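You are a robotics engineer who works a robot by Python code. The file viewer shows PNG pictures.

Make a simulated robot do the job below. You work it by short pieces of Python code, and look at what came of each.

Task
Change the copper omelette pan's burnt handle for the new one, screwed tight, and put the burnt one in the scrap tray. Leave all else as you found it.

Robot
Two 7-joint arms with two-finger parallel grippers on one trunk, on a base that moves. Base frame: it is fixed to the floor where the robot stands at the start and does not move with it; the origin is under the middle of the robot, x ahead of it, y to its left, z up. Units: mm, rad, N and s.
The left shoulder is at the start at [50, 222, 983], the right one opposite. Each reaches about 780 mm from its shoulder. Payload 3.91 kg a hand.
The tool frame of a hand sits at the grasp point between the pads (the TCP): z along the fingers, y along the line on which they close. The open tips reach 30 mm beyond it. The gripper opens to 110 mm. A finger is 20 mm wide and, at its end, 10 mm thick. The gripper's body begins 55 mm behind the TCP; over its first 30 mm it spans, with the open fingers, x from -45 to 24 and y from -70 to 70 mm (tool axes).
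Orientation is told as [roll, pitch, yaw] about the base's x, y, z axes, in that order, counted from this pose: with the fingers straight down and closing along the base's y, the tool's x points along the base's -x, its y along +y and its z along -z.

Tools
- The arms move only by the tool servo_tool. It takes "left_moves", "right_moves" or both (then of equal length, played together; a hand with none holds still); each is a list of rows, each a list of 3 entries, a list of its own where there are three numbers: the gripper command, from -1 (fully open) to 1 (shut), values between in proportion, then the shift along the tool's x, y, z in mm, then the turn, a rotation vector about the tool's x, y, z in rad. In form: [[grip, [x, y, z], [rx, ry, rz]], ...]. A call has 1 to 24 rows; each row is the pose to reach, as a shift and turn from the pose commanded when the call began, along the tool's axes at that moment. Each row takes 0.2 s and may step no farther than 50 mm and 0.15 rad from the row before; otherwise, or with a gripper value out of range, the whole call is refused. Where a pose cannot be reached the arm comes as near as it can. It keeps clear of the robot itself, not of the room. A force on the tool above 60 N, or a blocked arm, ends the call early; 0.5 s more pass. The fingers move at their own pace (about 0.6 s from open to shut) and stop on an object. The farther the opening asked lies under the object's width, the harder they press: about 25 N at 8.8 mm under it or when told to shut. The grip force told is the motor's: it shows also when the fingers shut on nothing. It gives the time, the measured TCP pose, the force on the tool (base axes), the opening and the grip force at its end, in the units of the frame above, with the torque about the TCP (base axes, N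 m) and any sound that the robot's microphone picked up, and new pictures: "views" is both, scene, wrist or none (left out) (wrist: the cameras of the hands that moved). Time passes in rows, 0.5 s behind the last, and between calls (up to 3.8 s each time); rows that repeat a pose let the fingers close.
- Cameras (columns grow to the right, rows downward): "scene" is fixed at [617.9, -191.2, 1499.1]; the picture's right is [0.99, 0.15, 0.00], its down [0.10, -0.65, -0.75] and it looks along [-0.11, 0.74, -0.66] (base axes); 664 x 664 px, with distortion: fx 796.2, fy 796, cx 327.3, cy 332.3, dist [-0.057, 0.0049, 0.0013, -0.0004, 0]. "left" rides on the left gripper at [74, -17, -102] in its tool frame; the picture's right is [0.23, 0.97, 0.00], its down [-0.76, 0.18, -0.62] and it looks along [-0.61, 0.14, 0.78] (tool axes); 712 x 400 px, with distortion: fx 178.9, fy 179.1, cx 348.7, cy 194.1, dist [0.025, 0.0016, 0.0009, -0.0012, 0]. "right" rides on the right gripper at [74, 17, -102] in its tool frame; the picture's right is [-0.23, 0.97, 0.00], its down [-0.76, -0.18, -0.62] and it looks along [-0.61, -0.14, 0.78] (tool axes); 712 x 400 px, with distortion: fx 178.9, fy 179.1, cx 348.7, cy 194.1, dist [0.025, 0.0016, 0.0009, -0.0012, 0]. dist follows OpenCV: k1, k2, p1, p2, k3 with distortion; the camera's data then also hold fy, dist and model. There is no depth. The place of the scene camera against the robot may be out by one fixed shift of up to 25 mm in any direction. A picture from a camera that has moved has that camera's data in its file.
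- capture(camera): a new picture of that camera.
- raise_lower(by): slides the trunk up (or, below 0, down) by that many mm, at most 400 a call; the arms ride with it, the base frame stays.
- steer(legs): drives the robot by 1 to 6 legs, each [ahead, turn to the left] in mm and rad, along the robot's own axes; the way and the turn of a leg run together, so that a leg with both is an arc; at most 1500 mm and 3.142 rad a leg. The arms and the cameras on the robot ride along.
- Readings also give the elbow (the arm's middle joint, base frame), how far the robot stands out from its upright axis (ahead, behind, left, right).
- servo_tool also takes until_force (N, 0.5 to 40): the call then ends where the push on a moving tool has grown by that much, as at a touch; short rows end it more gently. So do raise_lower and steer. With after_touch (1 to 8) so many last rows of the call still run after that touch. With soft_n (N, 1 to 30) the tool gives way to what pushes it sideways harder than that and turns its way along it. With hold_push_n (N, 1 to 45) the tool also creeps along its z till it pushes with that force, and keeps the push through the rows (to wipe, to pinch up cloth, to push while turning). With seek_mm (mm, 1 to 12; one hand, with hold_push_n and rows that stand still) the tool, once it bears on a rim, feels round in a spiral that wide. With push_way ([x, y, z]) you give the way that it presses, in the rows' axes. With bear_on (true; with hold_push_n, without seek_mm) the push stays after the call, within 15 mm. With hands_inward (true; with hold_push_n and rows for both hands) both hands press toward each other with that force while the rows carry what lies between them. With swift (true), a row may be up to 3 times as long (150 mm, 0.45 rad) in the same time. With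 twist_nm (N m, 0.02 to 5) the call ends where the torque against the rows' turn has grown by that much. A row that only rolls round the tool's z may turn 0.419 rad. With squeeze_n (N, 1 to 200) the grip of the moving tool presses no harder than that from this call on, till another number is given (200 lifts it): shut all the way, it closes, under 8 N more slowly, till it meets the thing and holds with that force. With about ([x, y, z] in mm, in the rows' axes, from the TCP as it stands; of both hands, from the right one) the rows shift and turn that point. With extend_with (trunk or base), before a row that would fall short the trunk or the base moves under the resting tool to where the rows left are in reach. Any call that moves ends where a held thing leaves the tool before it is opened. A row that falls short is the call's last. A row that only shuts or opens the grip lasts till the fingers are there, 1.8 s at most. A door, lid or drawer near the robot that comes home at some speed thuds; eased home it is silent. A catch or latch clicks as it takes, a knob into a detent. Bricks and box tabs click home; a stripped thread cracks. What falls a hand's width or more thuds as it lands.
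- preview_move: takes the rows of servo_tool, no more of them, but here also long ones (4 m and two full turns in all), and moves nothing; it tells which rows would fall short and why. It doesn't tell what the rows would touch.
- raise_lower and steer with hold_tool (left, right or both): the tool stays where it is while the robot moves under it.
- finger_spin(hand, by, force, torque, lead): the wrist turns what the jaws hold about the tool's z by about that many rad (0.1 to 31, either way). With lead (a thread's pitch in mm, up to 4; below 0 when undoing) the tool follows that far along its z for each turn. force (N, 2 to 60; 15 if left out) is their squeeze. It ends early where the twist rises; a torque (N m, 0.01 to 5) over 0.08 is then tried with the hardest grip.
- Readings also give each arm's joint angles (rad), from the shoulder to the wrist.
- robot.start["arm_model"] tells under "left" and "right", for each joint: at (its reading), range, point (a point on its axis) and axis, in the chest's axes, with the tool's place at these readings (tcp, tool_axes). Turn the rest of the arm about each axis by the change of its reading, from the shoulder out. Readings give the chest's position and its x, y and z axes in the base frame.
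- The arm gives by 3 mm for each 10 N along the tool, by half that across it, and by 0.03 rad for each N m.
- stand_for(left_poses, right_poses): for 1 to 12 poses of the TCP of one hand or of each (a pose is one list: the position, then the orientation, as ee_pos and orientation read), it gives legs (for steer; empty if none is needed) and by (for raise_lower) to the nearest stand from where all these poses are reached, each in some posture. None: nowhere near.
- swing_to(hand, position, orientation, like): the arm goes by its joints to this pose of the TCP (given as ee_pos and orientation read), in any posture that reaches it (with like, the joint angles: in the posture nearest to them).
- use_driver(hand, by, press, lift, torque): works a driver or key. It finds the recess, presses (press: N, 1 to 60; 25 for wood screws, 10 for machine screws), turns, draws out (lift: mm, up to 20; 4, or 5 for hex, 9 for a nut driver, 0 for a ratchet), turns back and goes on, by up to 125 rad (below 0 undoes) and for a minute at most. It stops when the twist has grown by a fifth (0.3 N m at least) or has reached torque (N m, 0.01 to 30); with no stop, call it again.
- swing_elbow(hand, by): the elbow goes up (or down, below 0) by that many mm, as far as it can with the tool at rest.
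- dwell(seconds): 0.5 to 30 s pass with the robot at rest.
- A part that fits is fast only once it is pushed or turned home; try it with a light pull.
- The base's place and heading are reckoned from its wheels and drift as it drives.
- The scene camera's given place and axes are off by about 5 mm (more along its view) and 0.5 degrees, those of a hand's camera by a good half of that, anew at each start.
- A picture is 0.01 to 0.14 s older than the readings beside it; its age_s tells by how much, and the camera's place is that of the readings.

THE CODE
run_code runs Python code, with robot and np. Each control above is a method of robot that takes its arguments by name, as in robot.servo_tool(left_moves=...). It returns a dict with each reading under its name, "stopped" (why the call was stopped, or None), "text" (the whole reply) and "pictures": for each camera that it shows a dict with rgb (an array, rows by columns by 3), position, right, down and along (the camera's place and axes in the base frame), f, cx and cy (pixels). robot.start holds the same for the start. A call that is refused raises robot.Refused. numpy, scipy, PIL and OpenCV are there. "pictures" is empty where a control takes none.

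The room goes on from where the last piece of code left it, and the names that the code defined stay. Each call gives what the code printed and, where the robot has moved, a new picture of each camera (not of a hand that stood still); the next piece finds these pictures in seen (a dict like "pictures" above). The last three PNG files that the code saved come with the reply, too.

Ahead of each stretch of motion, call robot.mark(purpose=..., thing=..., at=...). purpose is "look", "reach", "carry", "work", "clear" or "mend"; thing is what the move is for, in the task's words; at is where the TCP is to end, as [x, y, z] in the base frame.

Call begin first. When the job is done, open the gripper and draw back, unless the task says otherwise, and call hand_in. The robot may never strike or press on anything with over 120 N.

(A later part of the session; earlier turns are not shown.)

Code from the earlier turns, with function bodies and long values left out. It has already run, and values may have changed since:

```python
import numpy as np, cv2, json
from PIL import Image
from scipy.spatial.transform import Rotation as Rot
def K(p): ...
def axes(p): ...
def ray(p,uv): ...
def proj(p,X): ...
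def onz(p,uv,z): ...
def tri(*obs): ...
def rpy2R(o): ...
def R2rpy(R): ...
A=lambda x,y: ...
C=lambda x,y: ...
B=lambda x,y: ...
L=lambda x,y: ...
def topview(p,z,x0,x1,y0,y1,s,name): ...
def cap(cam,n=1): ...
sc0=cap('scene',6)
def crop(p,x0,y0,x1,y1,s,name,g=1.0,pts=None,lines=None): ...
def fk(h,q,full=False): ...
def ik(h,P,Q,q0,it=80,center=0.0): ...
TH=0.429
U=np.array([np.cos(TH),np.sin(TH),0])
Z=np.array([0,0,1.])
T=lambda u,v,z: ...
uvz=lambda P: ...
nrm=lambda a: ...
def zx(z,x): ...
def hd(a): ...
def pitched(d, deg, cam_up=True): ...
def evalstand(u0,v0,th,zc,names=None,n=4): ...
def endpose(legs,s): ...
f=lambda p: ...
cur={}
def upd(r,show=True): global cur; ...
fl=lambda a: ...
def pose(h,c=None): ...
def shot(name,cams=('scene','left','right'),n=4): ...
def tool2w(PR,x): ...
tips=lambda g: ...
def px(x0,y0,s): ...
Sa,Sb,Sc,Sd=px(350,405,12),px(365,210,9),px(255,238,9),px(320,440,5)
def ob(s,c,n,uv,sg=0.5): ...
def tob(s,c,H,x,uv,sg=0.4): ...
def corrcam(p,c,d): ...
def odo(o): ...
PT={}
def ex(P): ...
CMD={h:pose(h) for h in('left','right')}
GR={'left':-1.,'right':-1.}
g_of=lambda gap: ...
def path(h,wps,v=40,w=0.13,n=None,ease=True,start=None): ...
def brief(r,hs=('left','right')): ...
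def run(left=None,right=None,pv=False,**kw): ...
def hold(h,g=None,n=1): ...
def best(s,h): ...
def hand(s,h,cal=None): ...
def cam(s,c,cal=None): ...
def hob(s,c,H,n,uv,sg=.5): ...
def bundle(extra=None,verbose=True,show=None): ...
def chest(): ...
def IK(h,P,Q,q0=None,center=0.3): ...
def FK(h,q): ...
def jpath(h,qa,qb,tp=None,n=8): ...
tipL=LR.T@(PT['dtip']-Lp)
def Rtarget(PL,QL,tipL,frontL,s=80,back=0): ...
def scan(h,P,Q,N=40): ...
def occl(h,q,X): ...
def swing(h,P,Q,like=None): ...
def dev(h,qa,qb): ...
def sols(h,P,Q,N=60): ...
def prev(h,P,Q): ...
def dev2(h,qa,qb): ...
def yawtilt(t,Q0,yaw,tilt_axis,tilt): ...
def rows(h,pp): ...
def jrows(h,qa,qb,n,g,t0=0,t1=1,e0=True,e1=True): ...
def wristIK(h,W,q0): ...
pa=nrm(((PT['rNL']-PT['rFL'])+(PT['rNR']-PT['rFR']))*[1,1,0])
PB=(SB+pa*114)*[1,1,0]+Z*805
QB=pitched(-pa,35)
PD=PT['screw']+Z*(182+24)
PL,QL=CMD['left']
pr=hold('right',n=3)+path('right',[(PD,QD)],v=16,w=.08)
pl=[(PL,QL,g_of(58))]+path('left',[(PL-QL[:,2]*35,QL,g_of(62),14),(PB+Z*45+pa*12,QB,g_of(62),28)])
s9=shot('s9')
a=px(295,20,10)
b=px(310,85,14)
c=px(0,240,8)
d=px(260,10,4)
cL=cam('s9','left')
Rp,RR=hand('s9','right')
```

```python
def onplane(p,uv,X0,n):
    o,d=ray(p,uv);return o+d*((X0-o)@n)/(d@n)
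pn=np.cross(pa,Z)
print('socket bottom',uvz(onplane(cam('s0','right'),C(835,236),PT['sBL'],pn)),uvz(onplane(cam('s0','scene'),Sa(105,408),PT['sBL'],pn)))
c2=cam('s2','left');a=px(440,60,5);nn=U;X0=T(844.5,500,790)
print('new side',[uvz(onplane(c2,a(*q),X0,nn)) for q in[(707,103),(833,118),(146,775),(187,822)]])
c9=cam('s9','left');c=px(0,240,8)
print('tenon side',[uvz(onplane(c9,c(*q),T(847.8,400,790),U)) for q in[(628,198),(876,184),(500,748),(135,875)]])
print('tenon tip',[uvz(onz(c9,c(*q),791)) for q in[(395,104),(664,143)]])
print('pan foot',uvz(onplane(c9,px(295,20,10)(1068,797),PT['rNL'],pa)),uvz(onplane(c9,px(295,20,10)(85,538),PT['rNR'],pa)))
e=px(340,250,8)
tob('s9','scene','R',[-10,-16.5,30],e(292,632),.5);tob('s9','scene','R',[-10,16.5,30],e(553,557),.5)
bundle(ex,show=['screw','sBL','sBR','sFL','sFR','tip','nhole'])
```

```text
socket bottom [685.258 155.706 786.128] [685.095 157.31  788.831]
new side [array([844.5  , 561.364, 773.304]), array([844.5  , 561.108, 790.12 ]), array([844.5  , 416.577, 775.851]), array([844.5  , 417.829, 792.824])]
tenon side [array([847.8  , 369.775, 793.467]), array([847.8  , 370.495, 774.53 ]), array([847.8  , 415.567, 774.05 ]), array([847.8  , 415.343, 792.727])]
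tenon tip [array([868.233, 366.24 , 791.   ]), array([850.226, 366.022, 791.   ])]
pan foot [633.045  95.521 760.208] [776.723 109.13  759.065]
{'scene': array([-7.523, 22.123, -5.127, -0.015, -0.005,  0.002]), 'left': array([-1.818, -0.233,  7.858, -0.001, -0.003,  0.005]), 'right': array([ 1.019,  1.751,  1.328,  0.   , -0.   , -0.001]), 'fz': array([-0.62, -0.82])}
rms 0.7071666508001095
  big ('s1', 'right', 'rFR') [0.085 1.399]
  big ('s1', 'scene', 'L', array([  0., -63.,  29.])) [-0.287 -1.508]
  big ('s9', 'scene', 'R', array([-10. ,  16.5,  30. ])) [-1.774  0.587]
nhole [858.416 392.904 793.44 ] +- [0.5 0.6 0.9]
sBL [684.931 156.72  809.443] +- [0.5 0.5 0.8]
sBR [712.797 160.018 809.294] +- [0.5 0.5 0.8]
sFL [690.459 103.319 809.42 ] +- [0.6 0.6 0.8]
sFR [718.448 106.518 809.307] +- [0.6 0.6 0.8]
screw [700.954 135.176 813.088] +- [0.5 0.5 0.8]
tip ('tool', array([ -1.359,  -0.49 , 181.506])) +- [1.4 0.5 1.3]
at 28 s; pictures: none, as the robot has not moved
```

```python
ha=nrm(T(-np.sin(np.radians(6.3)),np.cos(np.radians(6.3)),0))
PB=T(686.1,272,805.5);QB=pitched(-ha,35)
Lp,LR=hand('s9','left');eL=Lp-CMD['left'][0];Rp,RR=hand('s9','right');print(eL,Rp-CMD['right'][0])
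dR=PT['screw']+Z*7-(Rp+RR@PT['tip']);print(uvz(dR))
pl=path('left',[(PB,QB,g_of(48))],v=18);pl+=[(PB,QB,g_of(34)),(PB,QB,1.),(PB,QB,1.)]
pr=path('right',[(CMD['right'][0]+dR,)],n=4)
robot.mark(purpose='reach',thing='burnt handle',at=fl(PB))
run(left=pl,right=pr)
s10=shot('s10')
crop(s10['left'],310,20,420,110,11,'a.png',0.8)
crop(s10['right'],310,85,400,140,14,'b.png',0.8)
```

```text
[-0.539  0.157 -0.103] [ 0.063  0.765 -1.915]
[ -0.508   1.072 -14.414]
t 30.3 stopped None
left uvz [685.277 272.329 805.4  ] err [-0.886 -0.043 -0.1  ] [-0.002 -0.003 -0.005] F(uvz) [-0.148  0.398  0.2  ] Tq [-0.032  0.026  0.   ] gap 29.1 24.9 
   q [-1.138, 1.944, 0.476, 2.262, -0.38, 0.229, -1.709] elbow [ 566.  634. 1089.]
right uvz [ 700.1   136.45 1003.1 ] err [-0.444 -0.218 -0.404] [-0.001 -0.002  0.002] F(uvz) [-0.538  0.026  0.7  ] Tq [-0.027 -0.01   0.02 ] gap 32.9 24.6 
   q [1.96, 0.236, -1.515, 1.77, -1.173, 1.637, -0.206] elbow [ 652. -145. 1162.]
  >> left joints allow a turn about the tool's z of: [1.396, -6.109]
  >> right joints allow a turn about the tool's z of: [4.189, -2.793]
at 30 s; pictures: scene, right, left, a.png, b.png
```

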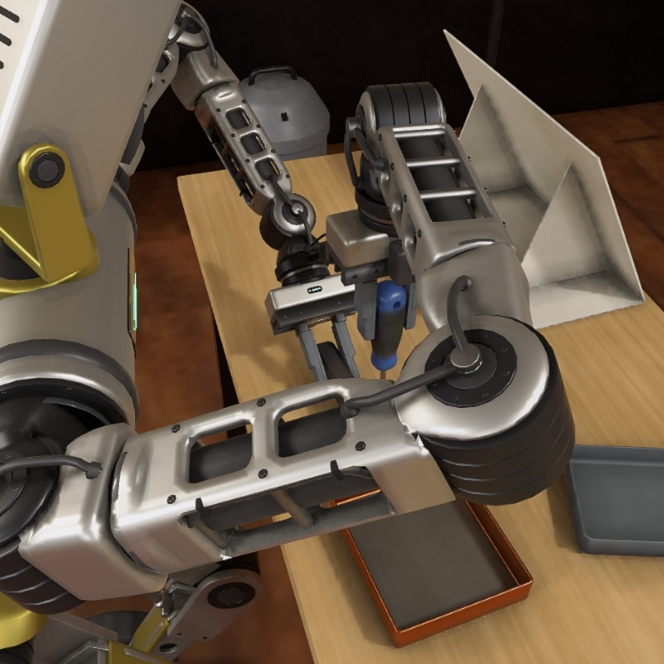

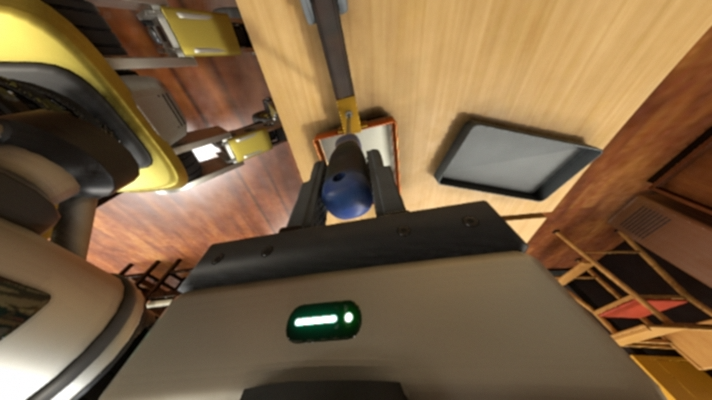

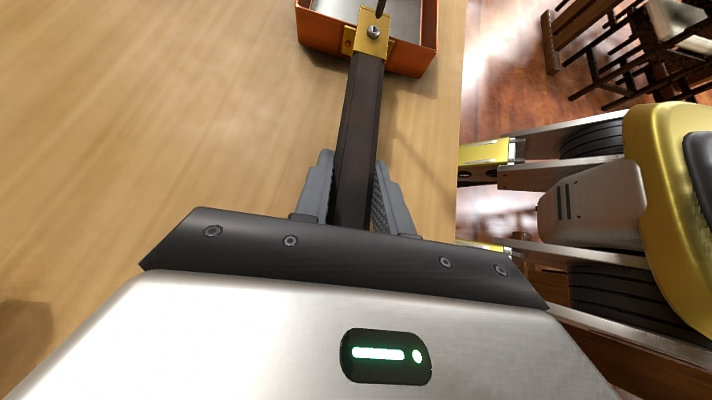

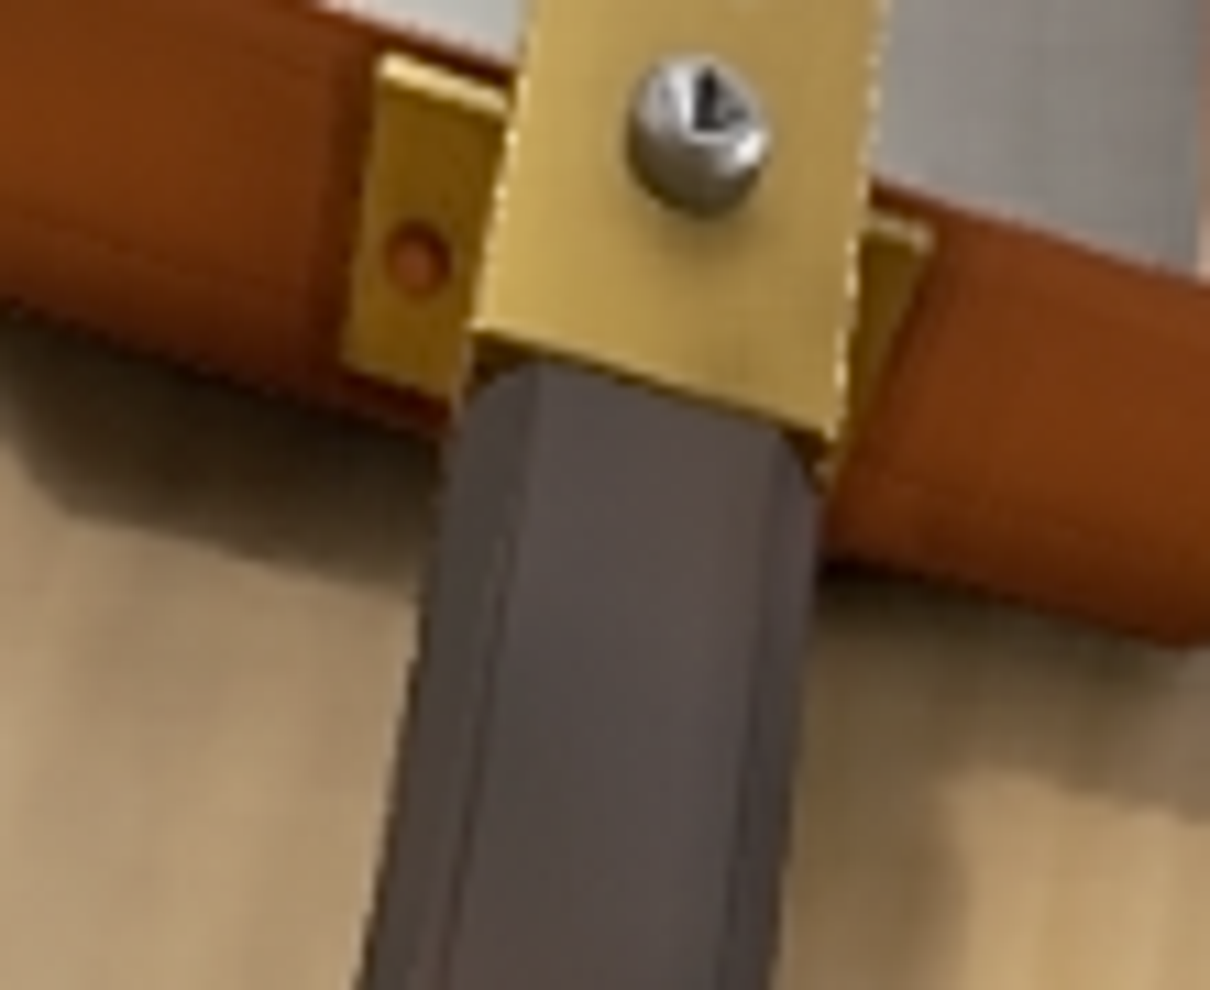

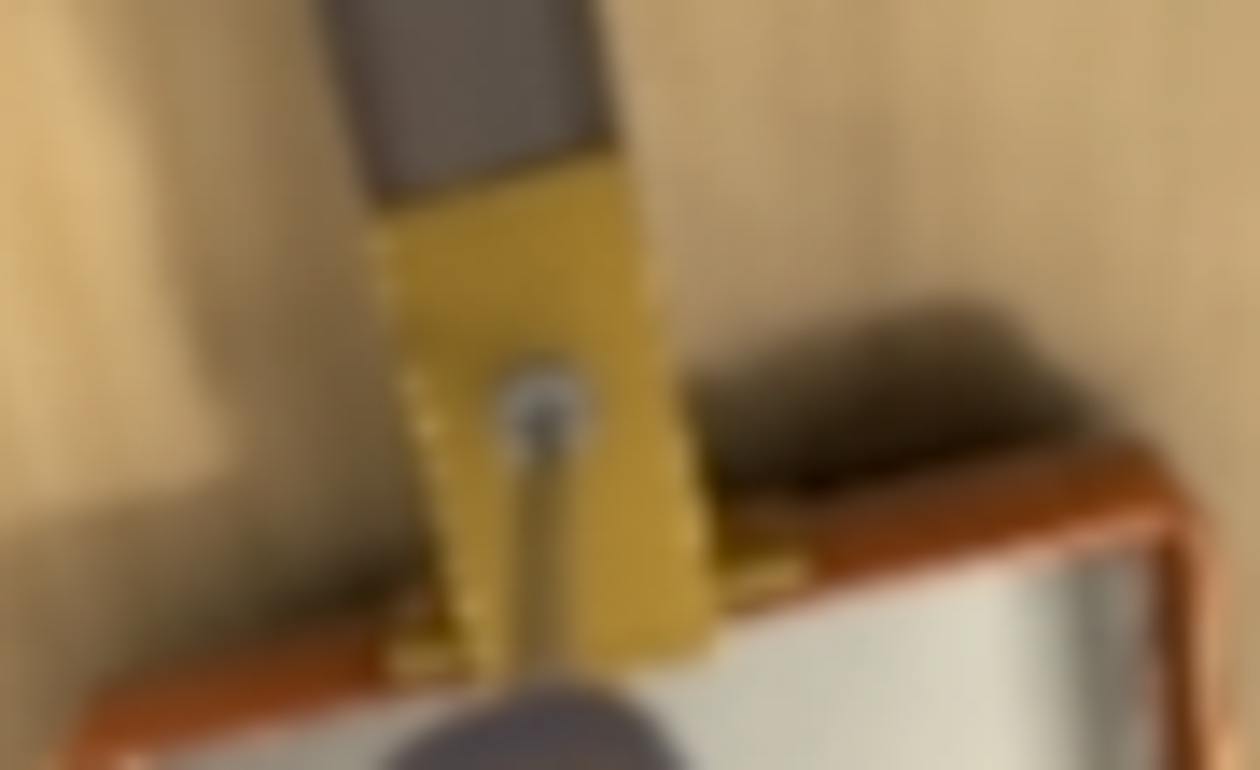

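```python
Rp,RR=hand('s10','right');cL=cam('s10','left')
pts=np.array([PT['screw'],Rp+RR@PT['tip'],PT['sBL'],PT['sBR'],PT['sFL'],PT['sFR']]);print(uvz(pts[1]-pts[0]))
crop(s10['left'],340,0,410,70,14,'a.png',0.8,pts=proj(cL,pts))
d=(s10['scene']['rgb'].astype(float)-s9['scene']['rgb'])
Image.fromarray(np.hstack([crop(s9['scene'],380,560,545,655,4,None),crop(s10['scene'],380,560,545,655,4,None)])).save('b.png')
def shiftof(a,b,x0,y0,x1,y1):
    A_=cv2.cvtColor(a['rgb'],cv2.COLOR_RGB2GRAY).astype('f4');B_=cv2.cvtColor(b['rgb'],cv2.COLOR_RGB2GRAY).astype('f4')
    W=np.array([[1,0,x0],[0,1,y0]],'f4')
    try: cc,W=cv2.findTransformECC(A_[y0:y1,x0:x1],B_,W,cv2.MOTION_TRANSLATION,(3,100,1e-6),None,3)
    except Exception as e: return None
    return np.round(W[:,2]-[x0,y0],2),round(cc,3)
print(shiftof(sc0,s10['scene'],380,615,420,655),shiftof(sc0,s10['scene'],505,560,545,605))
```

```text
[-1.496 -0.717  8.335]
(array([-0.29,  0.08]), 0.992) (array([-0.01, -0.07]), 0.991)
at 30 s; pictures: a.png, b.png
```

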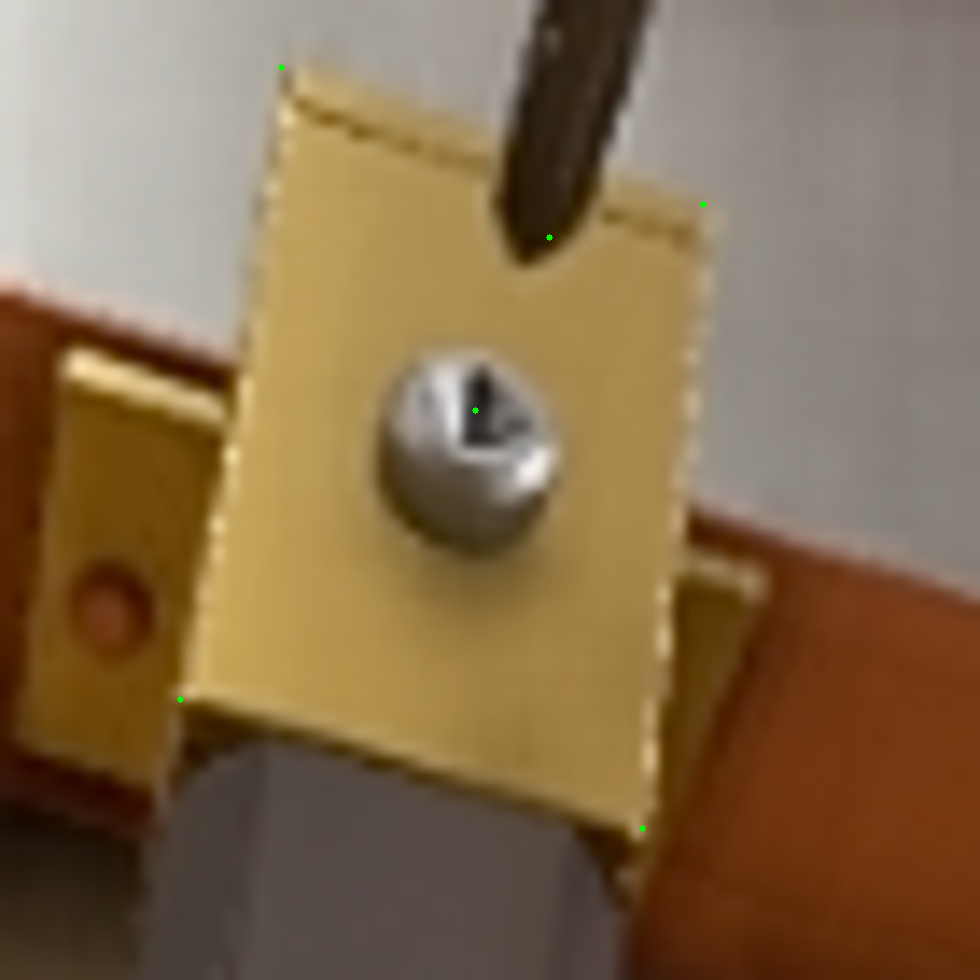

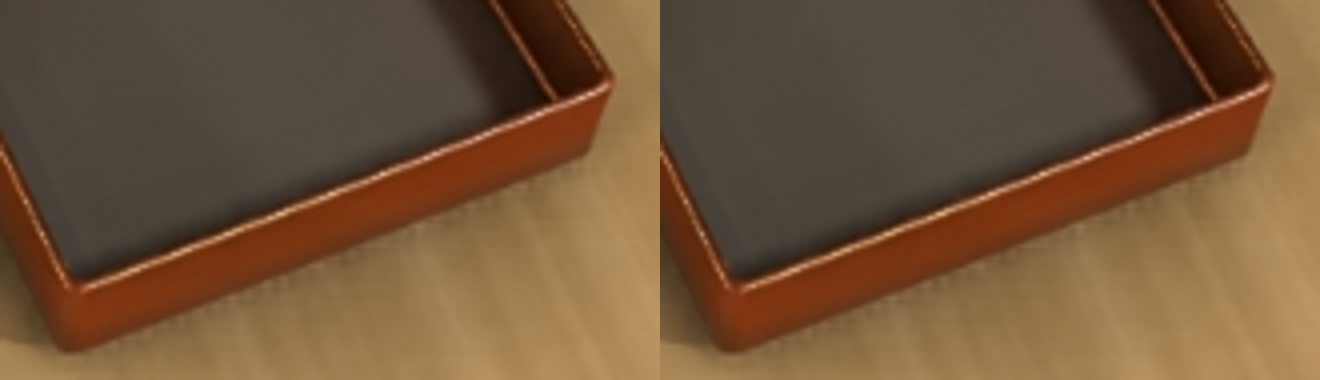

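```python
robot.mark(purpose='work',thing='screw',at=fl(CMD['right'][0]-Z*8))
DRV0=(CMD['right'][0].copy(),CMD['right'][1].copy())
r=upd(robot.use_driver(hand='right',by=-25,press=12,lift=4),False);brief(r)
print({k:v for k,v in r.items() if not k.startswith(('left','right','text','pictures','chest'))})
s11=shot('s11')
crop(s11['left'],340,0,410,70,14,'a.png',0.8)
```

```text
t 88.9 stopped None
left uvz [685.103 272.189 805.5  ] err [-0.986 -0.243  0.   ] [-0.    -0.002 -0.005] F(uvz) [-0.273  0.125 -0.1  ] Tq [0.017 0.014 0.04 ] gap 29.1 25.3 
   q [-1.136, 1.946, 0.475, 2.262, -0.38, 0.229, -1.707] elbow [ 566.  633. 1086.]
right uvz [ 700.772  133.833 1000.9  ] err [ 1.256 -2.318 -2.604] [-0.     0.015  1.976] F(uvz) [-0.011 -0.985 -0.7  ] Tq [-0.013 -0.005  0.01 ] gap 32.9 25.2 
   q [1.791, 0.218, -1.344, 1.766, -1.29, 1.799, -2.133] elbow [ 666. -142. 1122.]
  >> turned: -14.975
{'stopped': None, 't': 88.9, 'trunk travel left (down, up)': [-296.0, 187.0], 'robot x, y, heading': [259.1, 285.8, 0.335], 'stands out': [404.0, 293.0, 568.0, 322.0], 'turned': -14.975}
at 89 s; pictures: scene, right, a.png
```

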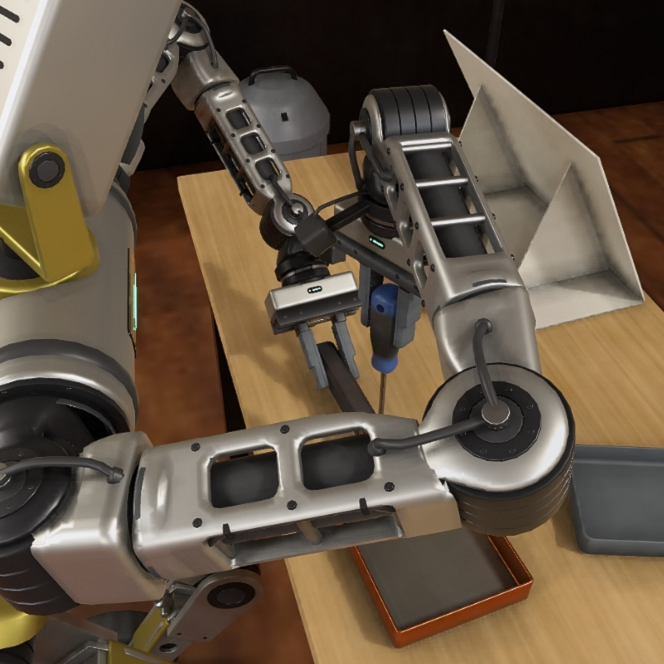

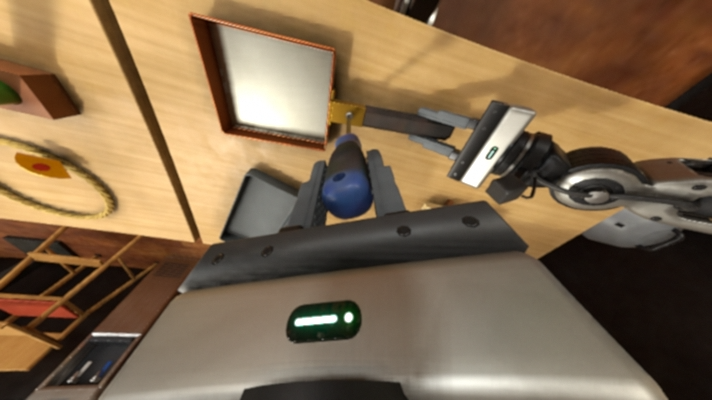

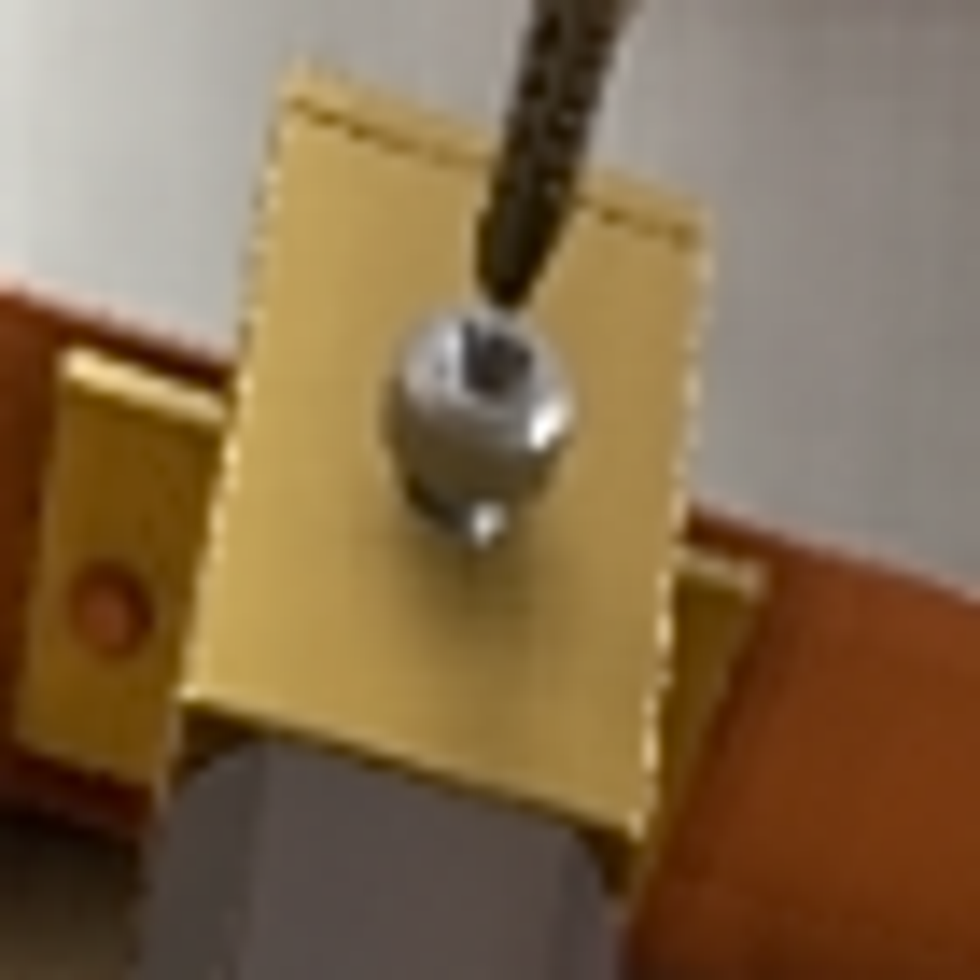

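```python
CMD['right']=hand('s11','right')
def summary(h,P,Q,N=60):
    ss=sols(h,P,Q,N);groups={}
    for s in ss: groups.setdefault((s[0][5]>0,s[0][4]>0,(s[0][1]>1.57)),[]).append(s)
    for k,g in groups.items():
        g=sorted(g,key=lambda s:s[4][0])
        for s in (g[0],g[len(g)//2],g[-1]): print('  ',np.round(s[0],2),round(s[3],2),np.round(s[4]))
for v,ang in[(-165,20),(-300,20)]:
    for up in(True,False):
        print(v,ang,up);summary('right',T(592,v,777),pitched(hd(TH+np.radians(ang)),4,up))
crop(s11['right'],0,0,356,260,3,'a.png')
cR=cam('s11','right');print([np.round(uvz(onz(cR,uv,759))) for uv in[(97,0),(197,240),(75,112),(110,200),(60,140),(115,205)]])
```

```text
-165 20 True
   [ 0.98  1.59 -2.39  2.17 -1.84 -1.14 -0.51] 0.18 [ 359. -368. 1038.]
   [ 0.53  1.58 -1.94  2.17 -1.84 -1.14 -0.51] 0.35 [ 361. -368. 1038.]
   [-0.27  1.58 -1.15  2.17 -1.83 -1.15 -0.51] 0.35 [ 363. -368. 1039.]
   [-0.87  0.08  0.56  2.17  2.08 -0.85  1.44] 0.29 [170. -87. 850.]
   [-0.69 -0.16  0.74  2.17  1.85 -1.13  1.58] 0.25 [214. -23. 816.]
   [-0.57 -0.27  0.85  2.17  1.75 -1.29  1.62] 0.14 [246.   5. 803.]
   [-1.03  0.39  0.4   2.17 -0.61  0.58 -2.07] 0.12 [ 153. -170.  898.]
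   [-1.1   0.55  0.34  2.17 -0.25  0.51 -2.38] 0.05 [ 158. -212.  924.]
   [-0.52 -0.31  0.9   2.17 -1.42  1.35 -1.51] 0.1 [261.  15. 798.]
   [-0.11  1.58 -1.31  2.17  1.31  1.15  2.63] 0.35 [ 363. -368. 1038.]
   [-0.49  1.58 -0.93  2.17  1.31  1.16  2.63] 0.35 [ 364. -368. 1039.]
   [-0.49  1.58 -0.93  2.17  1.31  1.16  2.63] 0.35 [ 364. -368. 1039.]
-165 20 False
   [-0.95  0.23  0.48  2.17 -0.88  0.7   1.3 ] 0.2 [ 157. -126.  872.]
   [-0.95  0.23  0.48  2.17 -0.88  0.7   1.3 ] 0.2 [ 157. -126.  872.]
   [-0.95  0.23  0.48  2.17 -0.88  0.7   1.3 ] 0.2 [ 157. -126.  872.]
   [ 1.01  1.59 -2.41  2.17  1.3   1.14 -0.51] 0.15 [ 358. -368. 1038.]
   [-0.57  1.59 -0.85  2.17  1.31  1.16 -0.51] 0.34 [ 365. -369. 1039.]
   [-1.06  1.6  -0.37  2.17  1.33  1.18 -0.52] 0.09 [ 371. -369. 1040.]
-300 20 True
   [ 0.62  1.71 -1.94  1.8  -2.05 -1.22  0.02] 0.63 [ 340. -366. 1069.]
   [ 0.42  1.7  -1.76  1.8  -2.03 -1.25  0.01] 0.72 [ 348. -367. 1071.]
   [-0.7   1.76 -0.8   1.8  -1.87 -1.42 -0.06] 0.45 [ 398. -369. 1079.]
   [-0.67  0.3   0.83  1.8   2.2  -1.1   1.52] 0.48 [ 214. -159.  827.]
   [-0.03 -0.03  1.36  1.8   1.57 -1.81  1.75] 0.2 [380. -80. 757.]
   [ 0.01 -0.04  1.4   1.8   1.53 -1.85  1.74] 0.15 [393. -79. 756.]
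   [-0.93  0.57  0.64  1.8  -0.48  0.86 -1.95] 0.22 [ 185. -224.  896.]
   [-0.73  0.35  0.78  1.8  -0.86  1.04 -1.67] 0.43 [ 205. -172.  840.]
   [-0.32  0.06  1.12  1.8  -1.34  1.5  -1.43] 0.46 [ 299. -100.  771.]
-300 20 False
   [-0.7   0.33  0.81  1.8   2.23 -1.08 -1.64] 0.46 [ 210. -165.  833.]
   [-0.54  0.2   0.93  1.8   2.03 -1.25 -1.52] 0.6 [ 243. -133.  801.]
   [-0.54  0.2   0.93  1.8   2.03 -1.25 -1.52] 0.6 [ 243. -133.  801.]
   [-0.98  0.62  0.61  1.8  -0.37  0.83  1.11] 0.17 [ 185. -237.  910.]
   [-1.02  0.67  0.59  1.8  -0.27  0.82  1.03] 0.13 [ 185. -247.  922.]
   [-0.02 -0.04  1.37  1.8  -1.58  1.82  1.75] 0.19 [383. -80. 756.]
   [ 0.27  1.7  -1.63  1.8   1.13  1.27  0.  ] 0.72 [ 353. -367. 1073.]
   [ 0.21  1.7  -1.58  1.8   1.14  1.28 -0.  ] 0.72 [ 355. -368. 1073.]
   [ 0.2   1.7  -1.57  1.8   1.14  1.28 -0.  ] 0.72 [ 356. -368. 1073.]
   [ 2.78  1.42  2.06  1.8   1.21  1.35 -0.04] 0.19 [ 378. -369. 1077.]
   [ 2.55  1.4   2.25  1.8   1.25  1.4  -0.05] 0.31 [ 390. -369. 1078.]
   [ 2.55  1.4   2.25  1.8   1.25  1.4  -0.05] 0.31 [ 390. -369. 1078.]
[array([ 675., -206.,  759.]), array([1180., -200.,  759.]), array([ 846., -315.,  759.]), array([1064., -359.,  759.]), array([ 914., -369.,  759.]), array([1080., -356.,  759.])]
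at 89 s; pictures: a.png
```

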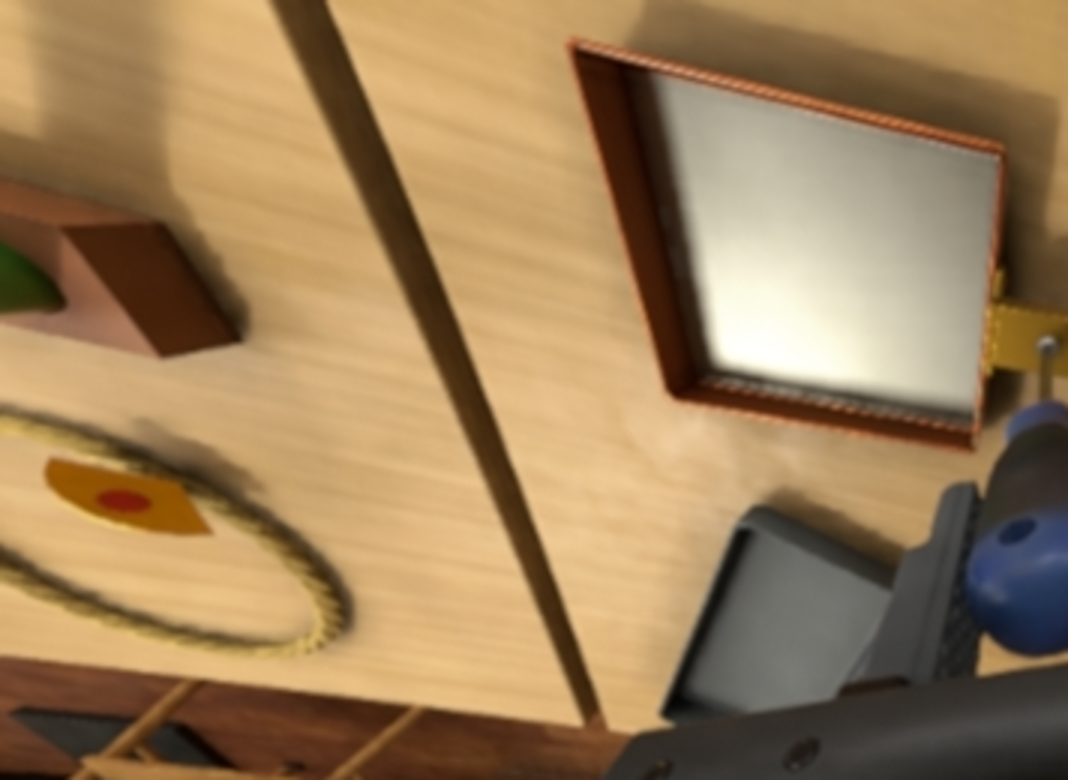

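```python
tipR=np.array([-1.2,0,182.])
PK=T(592,-163,777.5);dk=hd(TH+np.radians(15));QK=pitched(dk,4)
Pm=T(745,10,985);Qm=pitched(nrm(T(.62,.78,0)),28)
def sim(h,pp,q=None,tp=None,every=1,center=0):
    q=np.array(cur[h+'_joint angles'] if q is None else q)
    for i,(P,Q,g) in enumerate(pp):
        s=IK(h,P,Q,q,center=center);q=s[0]
        if i%every==0 or i==len(pp)-1: print(i,np.round(uvz(P)),np.round(q,2),'err',round(s[1]),'elb',np.round(s[4]),'' if tp is None else np.round(uvz(P+Q@tp)))
    return q
P0_,Q0=CMD['right']
pp=path('right',[(P0_+Z*22,Q0,1.,14),(Pm,Qm)],w=.14)
qm=sim('right',pp,tp=tipR,every=2)
qe=IK('right',PK+Z*45+dk*15,QK,[0.7,1.55,-2.1,2.25,-1.8,-1.2,-.5],center=0);print(qe,dev('right',qm,qe[0]),dev2('right',qm,qe[0]))
jpath('right',qm,qe[0],tipR)
run(right=pp,pv=True)
```

```text
0 [ 701.  135. 1011.] [ 1.81  0.21 -1.33  1.75 -1.27  1.81 -2.14] err 0 elb [ 667. -141. 1128.] [700. 134. 829.]
2 [ 701.  134. 1023.] [ 1.81  0.23 -1.3   1.73 -1.22  1.8  -2.05] err 0 elb [ 665. -148. 1129.] [693. 144. 842.]
4 [ 702.  132. 1023.] [ 1.77  0.31 -1.28  1.74 -1.17  1.72 -1.86] err 0 elb [ 662. -168. 1117.] [682. 164. 845.]
6 [ 704.  127. 1023.] [ 1.72  0.39 -1.26  1.78 -1.13  1.62 -1.67] err 0 elb [ 654. -193. 1104.] [678. 184. 852.]
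8 [ 706.  119. 1022.] [ 1.68  0.5  -1.24  1.84 -1.11  1.5  -1.48] err 0 elb [ 643. -221. 1089.] [682. 200. 861.]
10 [ 710.  110. 1020.] [ 1.63  0.61 -1.22  1.91 -1.11  1.36 -1.29] err 0 elb [ 625. -249. 1075.] [693. 213. 871.]
12 [ 714.   97. 1017.] [ 1.58  0.73 -1.21  2.   -1.13  1.22 -1.1 ] err 0 elb [ 603. -276. 1063.] [710. 218. 881.]
14 [ 719.   83. 1013.] [ 1.53  0.85 -1.21  2.09 -1.17  1.07 -0.89] err 0 elb [ 577. -301. 1053.] [734. 217. 891.]
16 [ 725.   66. 1008.] [ 1.49  0.97 -1.23  2.17 -1.24  0.92 -0.66] err 0 elb [ 547. -323. 1047.] [762. 207. 898.]
18 [ 732.   47. 1001.] [ 1.47  1.09 -1.26  2.25 -1.36  0.77 -0.39] err 0 elb [ 518. -339. 1044.] [792. 188. 902.]
20 [739.  26. 992.] [ 1.44  1.18 -1.3   2.32 -1.55  0.66 -0.06] err 0 elb [ 491. -351. 1043.] [823. 160. 902.]
22 [745.  10. 985.] [ 1.42  1.24 -1.32  2.36 -1.73  0.61  0.22] err 0 elb [ 475. -356. 1042.] [845. 135. 898.]
(array([ 0.743,  1.695, -2.061,  2.358, -1.706, -1.064, -0.618]), np.float64(0.02347964893142863), np.float64(4.503442857616294e-05), np.float64(0.15520192910008923), array([ 339.48 , -365.894, 1062.617])) (np.float64(47.212085232595875), np.float64(0.0)) 55.62339875685606
0.00 tcp [745.  10. 985.] z [ 0.55  0.69 -0.47] x [0.29 0.37 0.88] elb [ 475. -356. 1042.] ('tip', array([845., 135., 899.]))
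0.12 tcp [740.   7. 956.] z [ 0.54  0.74 -0.39] x [0.27 0.29 0.92] elb [ 458. -360. 1034.] ('tip', array([838., 142., 883.]))
0.25 tcp [732.  -1. 930.] z [ 0.56  0.77 -0.31] x [0.26 0.2  0.95] elb [ 440. -364. 1029.] ('tip', array([834., 139., 872.]))
0.38 tcp [722. -15. 906.] z [ 0.6   0.76 -0.23] x [0.23 0.11 0.97] elb [ 421. -366. 1028.] ('tip', array([832., 124., 862.]))
0.50 tcp [709. -35. 883.] z [ 0.67  0.72 -0.16] x [0.2  0.03 0.98] elb [ 403. -368. 1029.] ('tip', array([830.,  97., 853.]))
0.62 tcp [691. -60. 863.] z [ 0.75  0.65 -0.11] x [ 0.16 -0.02  0.99] elb [ 385. -369. 1033.] ('tip', array([828.,  59., 842.]))
0.75 tcp [669. -89. 846.] z [ 0.83  0.55 -0.08] x [ 0.12 -0.05  0.99] elb [ 368. -369. 1040.] ('tip', array([821.,  10., 830.]))
0.88 tcp [ 641. -123.  831.] z [ 0.91  0.41 -0.07] x [ 0.09 -0.03  1.  ] elb [ 353. -368. 1050.] ('tip', array([806., -48., 818.]))
1.00 tcp [ 606. -159.  823.] z [ 0.96  0.26 -0.07] x [0.07 0.02 1.  ] elb [ 339. -366. 1063.] ('tip', array([ 782., -112.,  809.]))
23 every row is in reach
at 89 s; pictures: scene
```

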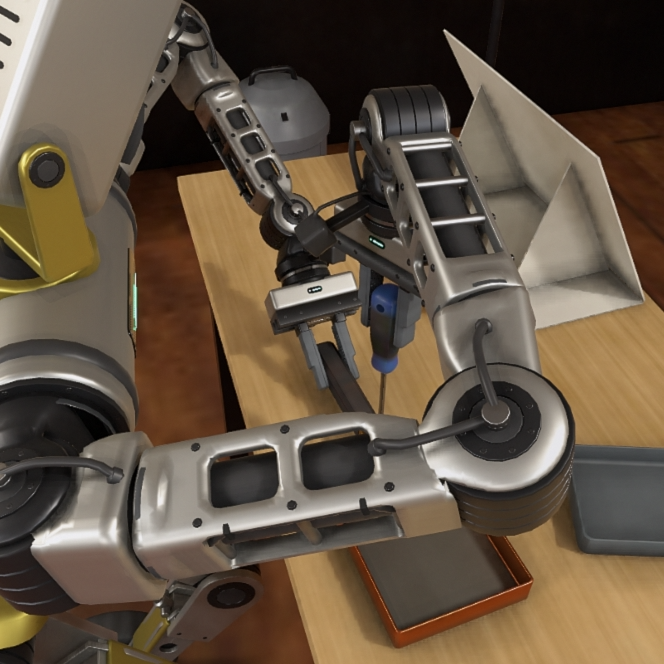

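```python
def path_tp(h,tp,wps,**kw):
    P0,Q0=CMD[h]
    pp=path(h,[(w[0]+w[1]@tp,)+tuple(w[1:]) for w in wps],start=(P0+Q0@tp,Q0),**kw)
    return [(P-Q@tp,Q,g) for P,Q,g in pp]
Pm=T(740,0,990)
pp=path_tp('right',np.array([0,0,100.]),[(P0_+Z*20,Q0,1.,16),(Pm,Qm)],w=.14)
qm=sim('right',pp,tp=tipR,every=3)
run(right=pp,pv=True)
robot.mark(purpose='carry',thing='screwdriver',at=fl(PK))
run(right=pp)
qm=np.array(cur['right_joint angles'])
PK1=PK+Z*55+dk*10
qe=IK('right',PK1,QK,np.r_[qm[0]-.6,1.6,-2.1,2.25,-1.8,-1.1,-.6],center=0);print(qe,dev2('right',qm,qe[0]))
jpath('right',qm,qe[0],tipR)
```

```text
0 [ 701.  135. 1012.] [ 1.81  0.21 -1.33  1.75 -1.27  1.81 -2.14] err 0 elb [ 667. -141. 1129.] [700. 134. 830.]
3 [ 711.  120. 1025.] [ 1.78  0.31 -1.29  1.72 -1.19  1.77 -1.97] err 0 elb [ 661. -169. 1121.] [694. 144. 846.]
6 [ 721.   97. 1026.] [ 1.71  0.47 -1.25  1.75 -1.12  1.65 -1.73] err 0 elb [ 645. -214. 1099.] [695. 156. 856.]
9 [ 728.   71. 1021.] [ 1.63  0.66 -1.21  1.83 -1.07  1.48 -1.5 ] err 0 elb [ 616. -261. 1076.] [707. 166. 867.]
12 [ 731.   47. 1014.] [ 1.54  0.86 -1.19  1.95 -1.06  1.28 -1.25] err 0 elb [ 576. -302. 1056.] [728. 169. 879.]
15 [ 732.   26. 1005.] [ 1.47  1.04 -1.19  2.09 -1.09  1.04 -0.97] err 0 elb [ 529. -334. 1045.] [758. 164. 889.]
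18 [734.  11. 996.] [ 1.43  1.2  -1.24  2.23 -1.22  0.78 -0.58] err 0 elb [ 486. -352. 1043.] [794. 151. 898.]
21 [739.   1. 991.] [ 1.44  1.28 -1.32  2.36 -1.58  0.61  0.05] err 0 elb [ 463. -360. 1046.] [834. 129. 903.]
22 [740.   0. 990.] [ 1.44  1.29 -1.32  2.37 -1.65  0.61  0.16] err 0 elb [ 462. -360. 1046.] [840. 125. 903.]
23 every row is in reach
t 93.8 stopped None
right uvz [738.347  -1.346 990.1  ] err [-0.943 -1.912  0.1  ] [0.007 0.003 0.003] F(uvz) [ 0.133  0.049 -1.1  ] Tq [-0.046  0.043  0.01 ] gap 32.9 25.2 
   q [1.403, 1.285, -1.264, 2.363, -1.62, 0.625, 0.14] elbow [ 462. -362. 1038.]
  >> right joints allow a turn about the tool's z of: [2.793, -3.142]
(array([ 0.802,  1.771, -2.094,  2.41 , -1.729, -1.016, -0.599]), np.float64(0.023923976772675982), np.float64(8.763264450399534e-05), np.float64(0.10331916450722112), array([ 321.227, -362.536, 1070.396])) 54.224058375585706
0.00 tcp [739.  -2. 989.] z [ 0.55  0.7  -0.47] x [0.29 0.36 0.88] elb [ 461. -360. 1037.] ('tip', array([838., 125., 903.]))
0.12 tcp [737.  -7. 960.] z [ 0.55  0.73 -0.39] x [0.27 0.29 0.92] elb [ 443. -364. 1032.] ('tip', array([837., 127., 887.]))
0.25 tcp [730. -16. 932.] z [ 0.58  0.75 -0.32] x [0.25 0.2  0.95] elb [ 424. -367. 1029.] ('tip', array([836., 120., 873.]))
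0.38 tcp [720. -30. 907.] z [ 0.63  0.74 -0.25] x [0.23 0.13 0.96] elb [ 405. -369. 1029.] ('tip', array([835., 104., 861.]))
0.50 tcp [706. -49. 885.] z [ 0.69  0.7  -0.18] x [0.2  0.06 0.98] elb [ 386. -370. 1032.] ('tip', array([832.,  78., 851.]))
0.62 tcp [687. -72. 866.] z [ 0.77  0.63 -0.13] x [0.17 0.   0.99] elb [ 368. -370. 1037.] ('tip', array([827.,  42., 841.]))
0.75 tcp [664. -99. 850.] z [ 0.84  0.53 -0.1 ] x [ 0.13 -0.02  0.99] elb [ 351. -368. 1046.] ('tip', array([817.,  -3., 831.]))
0.88 tcp [ 635. -129.  839.] z [ 0.91  0.4  -0.08] x [ 0.09 -0.02  1.  ] elb [ 335. -366. 1057.] ('tip', array([801., -55., 823.]))
1.00 tcp [ 602. -160.  833.] z [ 0.96  0.26 -0.07] x [0.07 0.02 1.  ] elb [ 321. -363. 1070.] ('tip', array([ 777., -113.,  819.]))
at 94 s; pictures: scene, right
```

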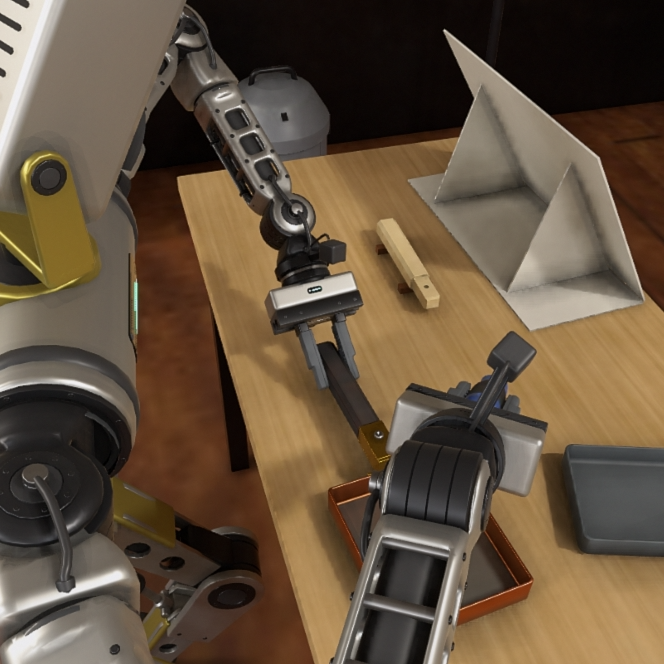

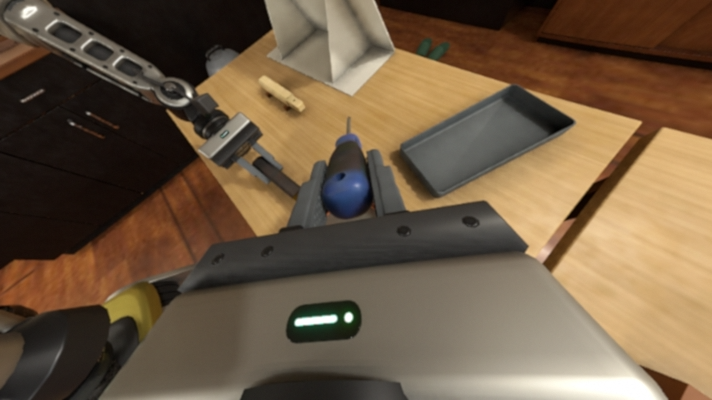

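```python
s12=shot('s12')
qe=IK('right',PK1,QK,np.r_[1.0,1.7,-2.3,2.4,-1.75,-1.0,-.6],center=0);print(qe)
try: swing('right',PK1,QK,qe[0])
except robot.Refused as e: print(e)
s13=shot('s13')
```

```text
(array([ 1.007,  1.802, -2.272,  2.41 , -1.754, -0.962, -0.588]), np.float64(0.004256789846715301), np.float64(3.5769947263651973e-06), np.float64(0.10335615068957127), array([ 306.806, -359.298, 1065.804]))
it found no way there; nothing moved
at 94 s; pictures: scene
```

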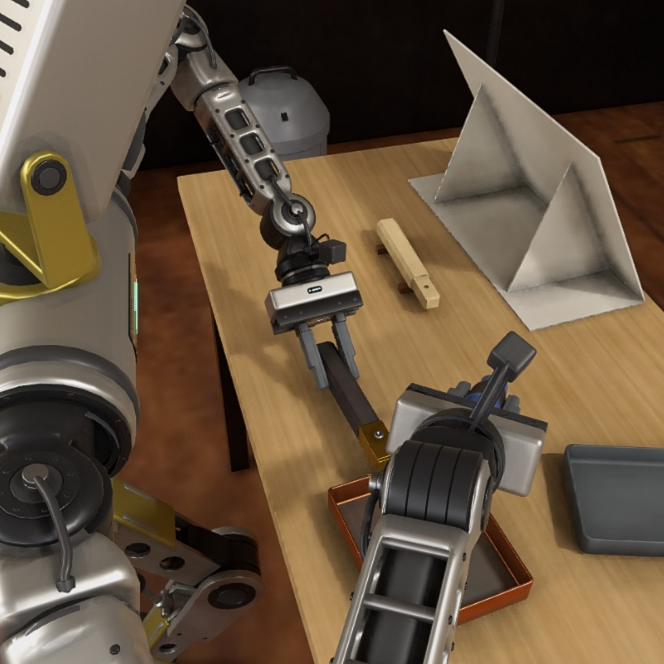

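```python
qm=IK('right',*CMD['right'],center=0)[0]
qe=IK('right',PK1,QK,np.r_[1.0,1.7,-2.3,2.4,-1.75,-1.0,-.6],center=0)[0]
pp=jrows('right',qm,qe,14,1.)
run(right=pp+[(PK,QK,1.)],pv=True)
for P,Q in[(T(640,-150,850),pitched(hd(TH+np.radians(20)),5)),(T(675,-120,875),pitched(hd(TH+np.radians(25)),6)),(T(705,-90,900),pitched(hd(TH+np.radians(30)),8))]:
    s=IK('right',P,Q,(qm+qe*2)/3,center=0);print(np.round(s[0],2),s[1],np.round(s[4]),dev2('right',qm,s[0]))
    try: swing('right',P,Q,s[0]);break
    except robot.Refused as e: print(e)
s13=shot('s13')
```

```text
max step 28.015983686663127 0.0994880214575635
15 every row is in reach
[ 1.04  1.8  -2.09  2.42 -1.68 -0.76 -0.54] 0.013125840794386818 [ 311. -361. 1065.] 39.66436261555634
it found no way there; nothing moved
[ 1.13  1.73 -1.97  2.47 -1.48 -0.56 -0.64] 0.001381350383307997 [ 328. -365. 1054.] 30.131327063690104
it found no way there; nothing moved
[ 1.23  1.64 -1.85  2.48 -1.13 -0.39 -0.86] 0.0009123265489309895 [ 354. -369. 1044.] 32.60932939182379
it found no way there; nothing moved
at 94 s; pictures: scene
```

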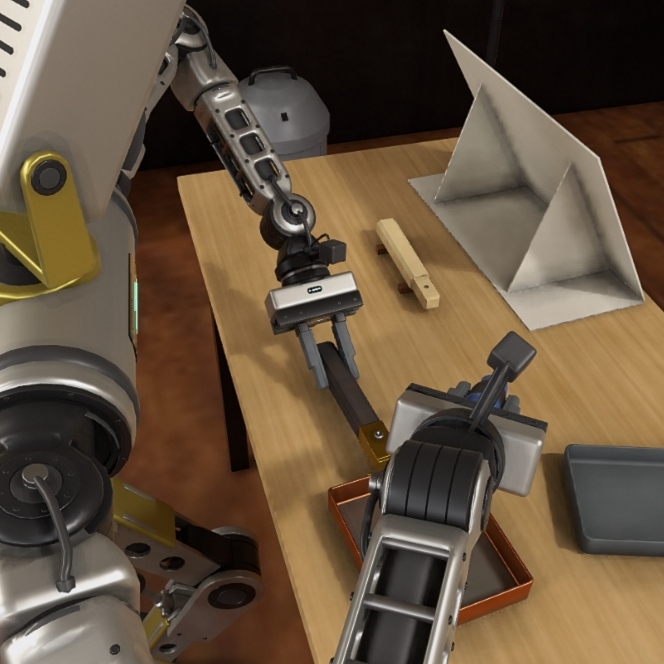

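```python
for sg in(1,-1):
    run(right=pp+[(PK1,QK@Rot.from_rotvec([0,0,sg*1.2]).as_matrix(),1.)],pv=True)
```

```text
15 every row is in reach
15 every row is in reach
at 94 s; pictures: scene
```

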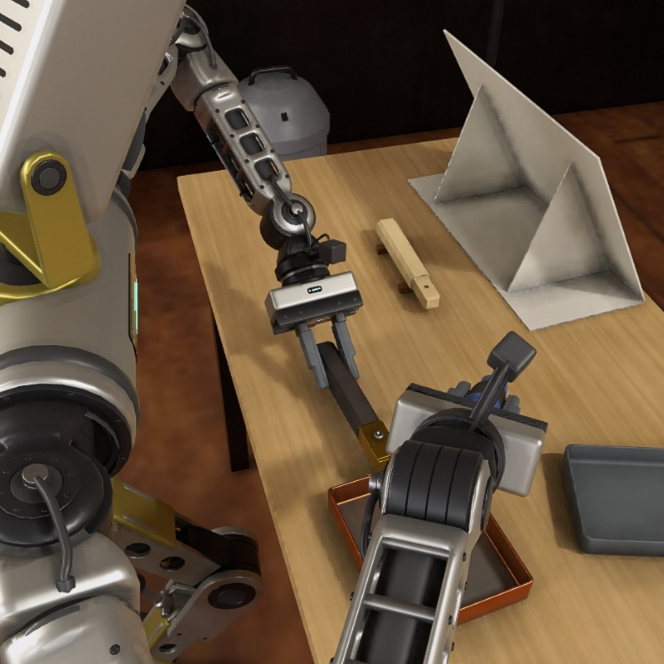

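```python
cR=cam('s1','right');print('edge',[np.round(uvz(onz(cR,uv,759)),1) for uv in[(160,1),(86,45),(76,53),(2,88)]])
pp2=pp[:-1]+[(pp[-1][0]*.7+.3*(PK+Z*30),QK,1.),(PK+Z*33+dk*2,QK,1.),(PK+Z*20,QK,1.),(PK+Z*14,QK,1.)]
run(right=pp2)
s13=shot('s13')
```

```text
edge [array([574. , -53.7, 759. ]), array([ 577.2, -188.9,  759. ]), array([ 579.4, -212. ,  759. ]), array([ 579.3, -363.5,  759. ])]
t 97.5 stopped None
right uvz [ 591.335 -163.598  791.1  ] err [-0.356 -0.82  -0.4  ] [0.001 0.006 0.002] F(uvz) [ 0.371 -0.39  -0.8  ] Tq [-0.03  0.08  0.03] gap 32.9 24.7 
   q [0.559, 1.627, -1.972, 2.276, -1.744, -1.162, -0.6] elbow [ 354. -366. 1043.]
  >> right joints allow a turn about the tool's z of: [3.491, -2.269]
at 98 s; pictures: scene, right
```

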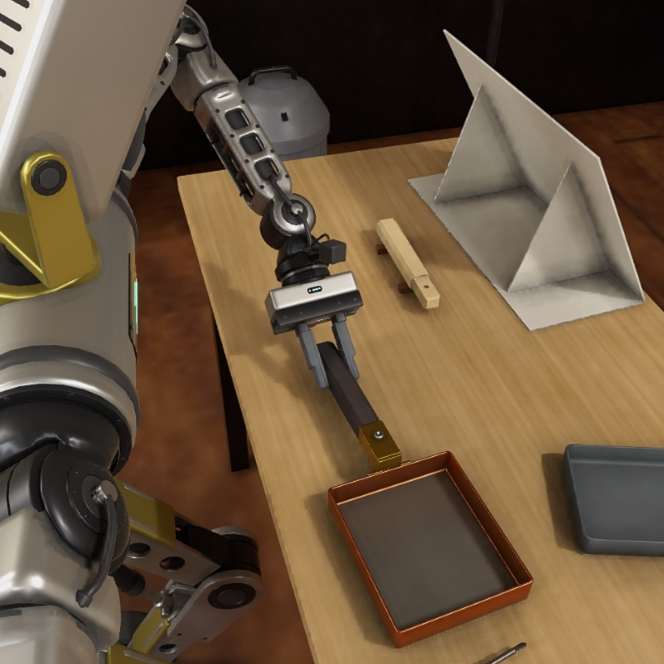

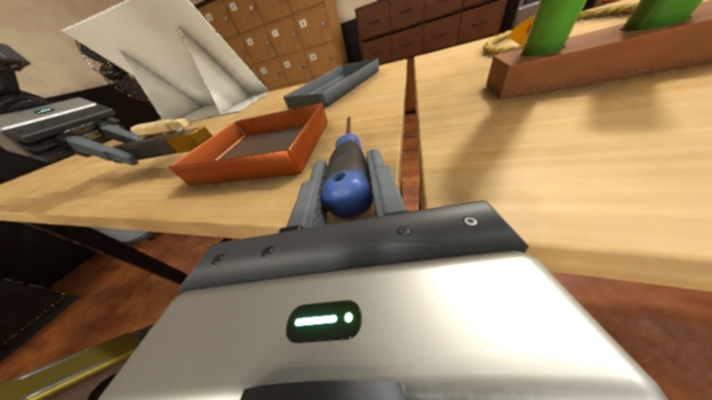

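```python
cR=cam('s13','right');print('edge',[np.round(uvz(onz(cR,uv,759)),1) for uv in[(2,211),(150,222),(280,230),(540,256),(700,268)]])
QK=pitched(dk,3.6);PK=T(602,-160.5,776)
pp=[(T(597,-161.7,787),QK,1.),(PK+Z*6,QK,1.),(PK+Z*3,QK,1.),(PK+Z*1,QK,1.),(PK-Z*.7,QK,1.),(PK-Z*2.2,QK,1.),(PK-Z*3.5,QK,1.)]
r=run(right=pp,until_force=2.5)
s14=shot('s14')
```

```text
edge [array([571.3, 498.8, 759. ]), array([569. ,  80.2, 759. ]), array([570.9, -98.8, 759. ]), array([ 569. , -269.1,  759. ]), array([ 571.6, -318.3,  759. ])]
t 99.3 stopped stopped in row 6 (right hand): the force on the tool changed by as much as was asked; the commanded pose now lies on the row's line, as far along as the tool got
right uvz [ 601.727 -161.313  776.8  ] err [ 0.09  -0.853  4.3  ] [ 0.007 -0.001  0.002] F(uvz) [-0.569  0.92   0.7  ] Tq [ 0.007 -0.08  -0.03 ] gap 32.9 24.8 
   q [0.559, 1.552, -1.96, 2.218, -1.717, -1.183, -0.613] elbow [ 363. -368. 1025.]
  >> right joints allow a turn about the tool's z of: [3.491, -2.269]
  >> stopped in row 6 (right hand): the force on the tool changed by as much as was asked; the commanded pose now lies on the row's line, as far along as the tool got
at 99 s; pictures: scene, right
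```

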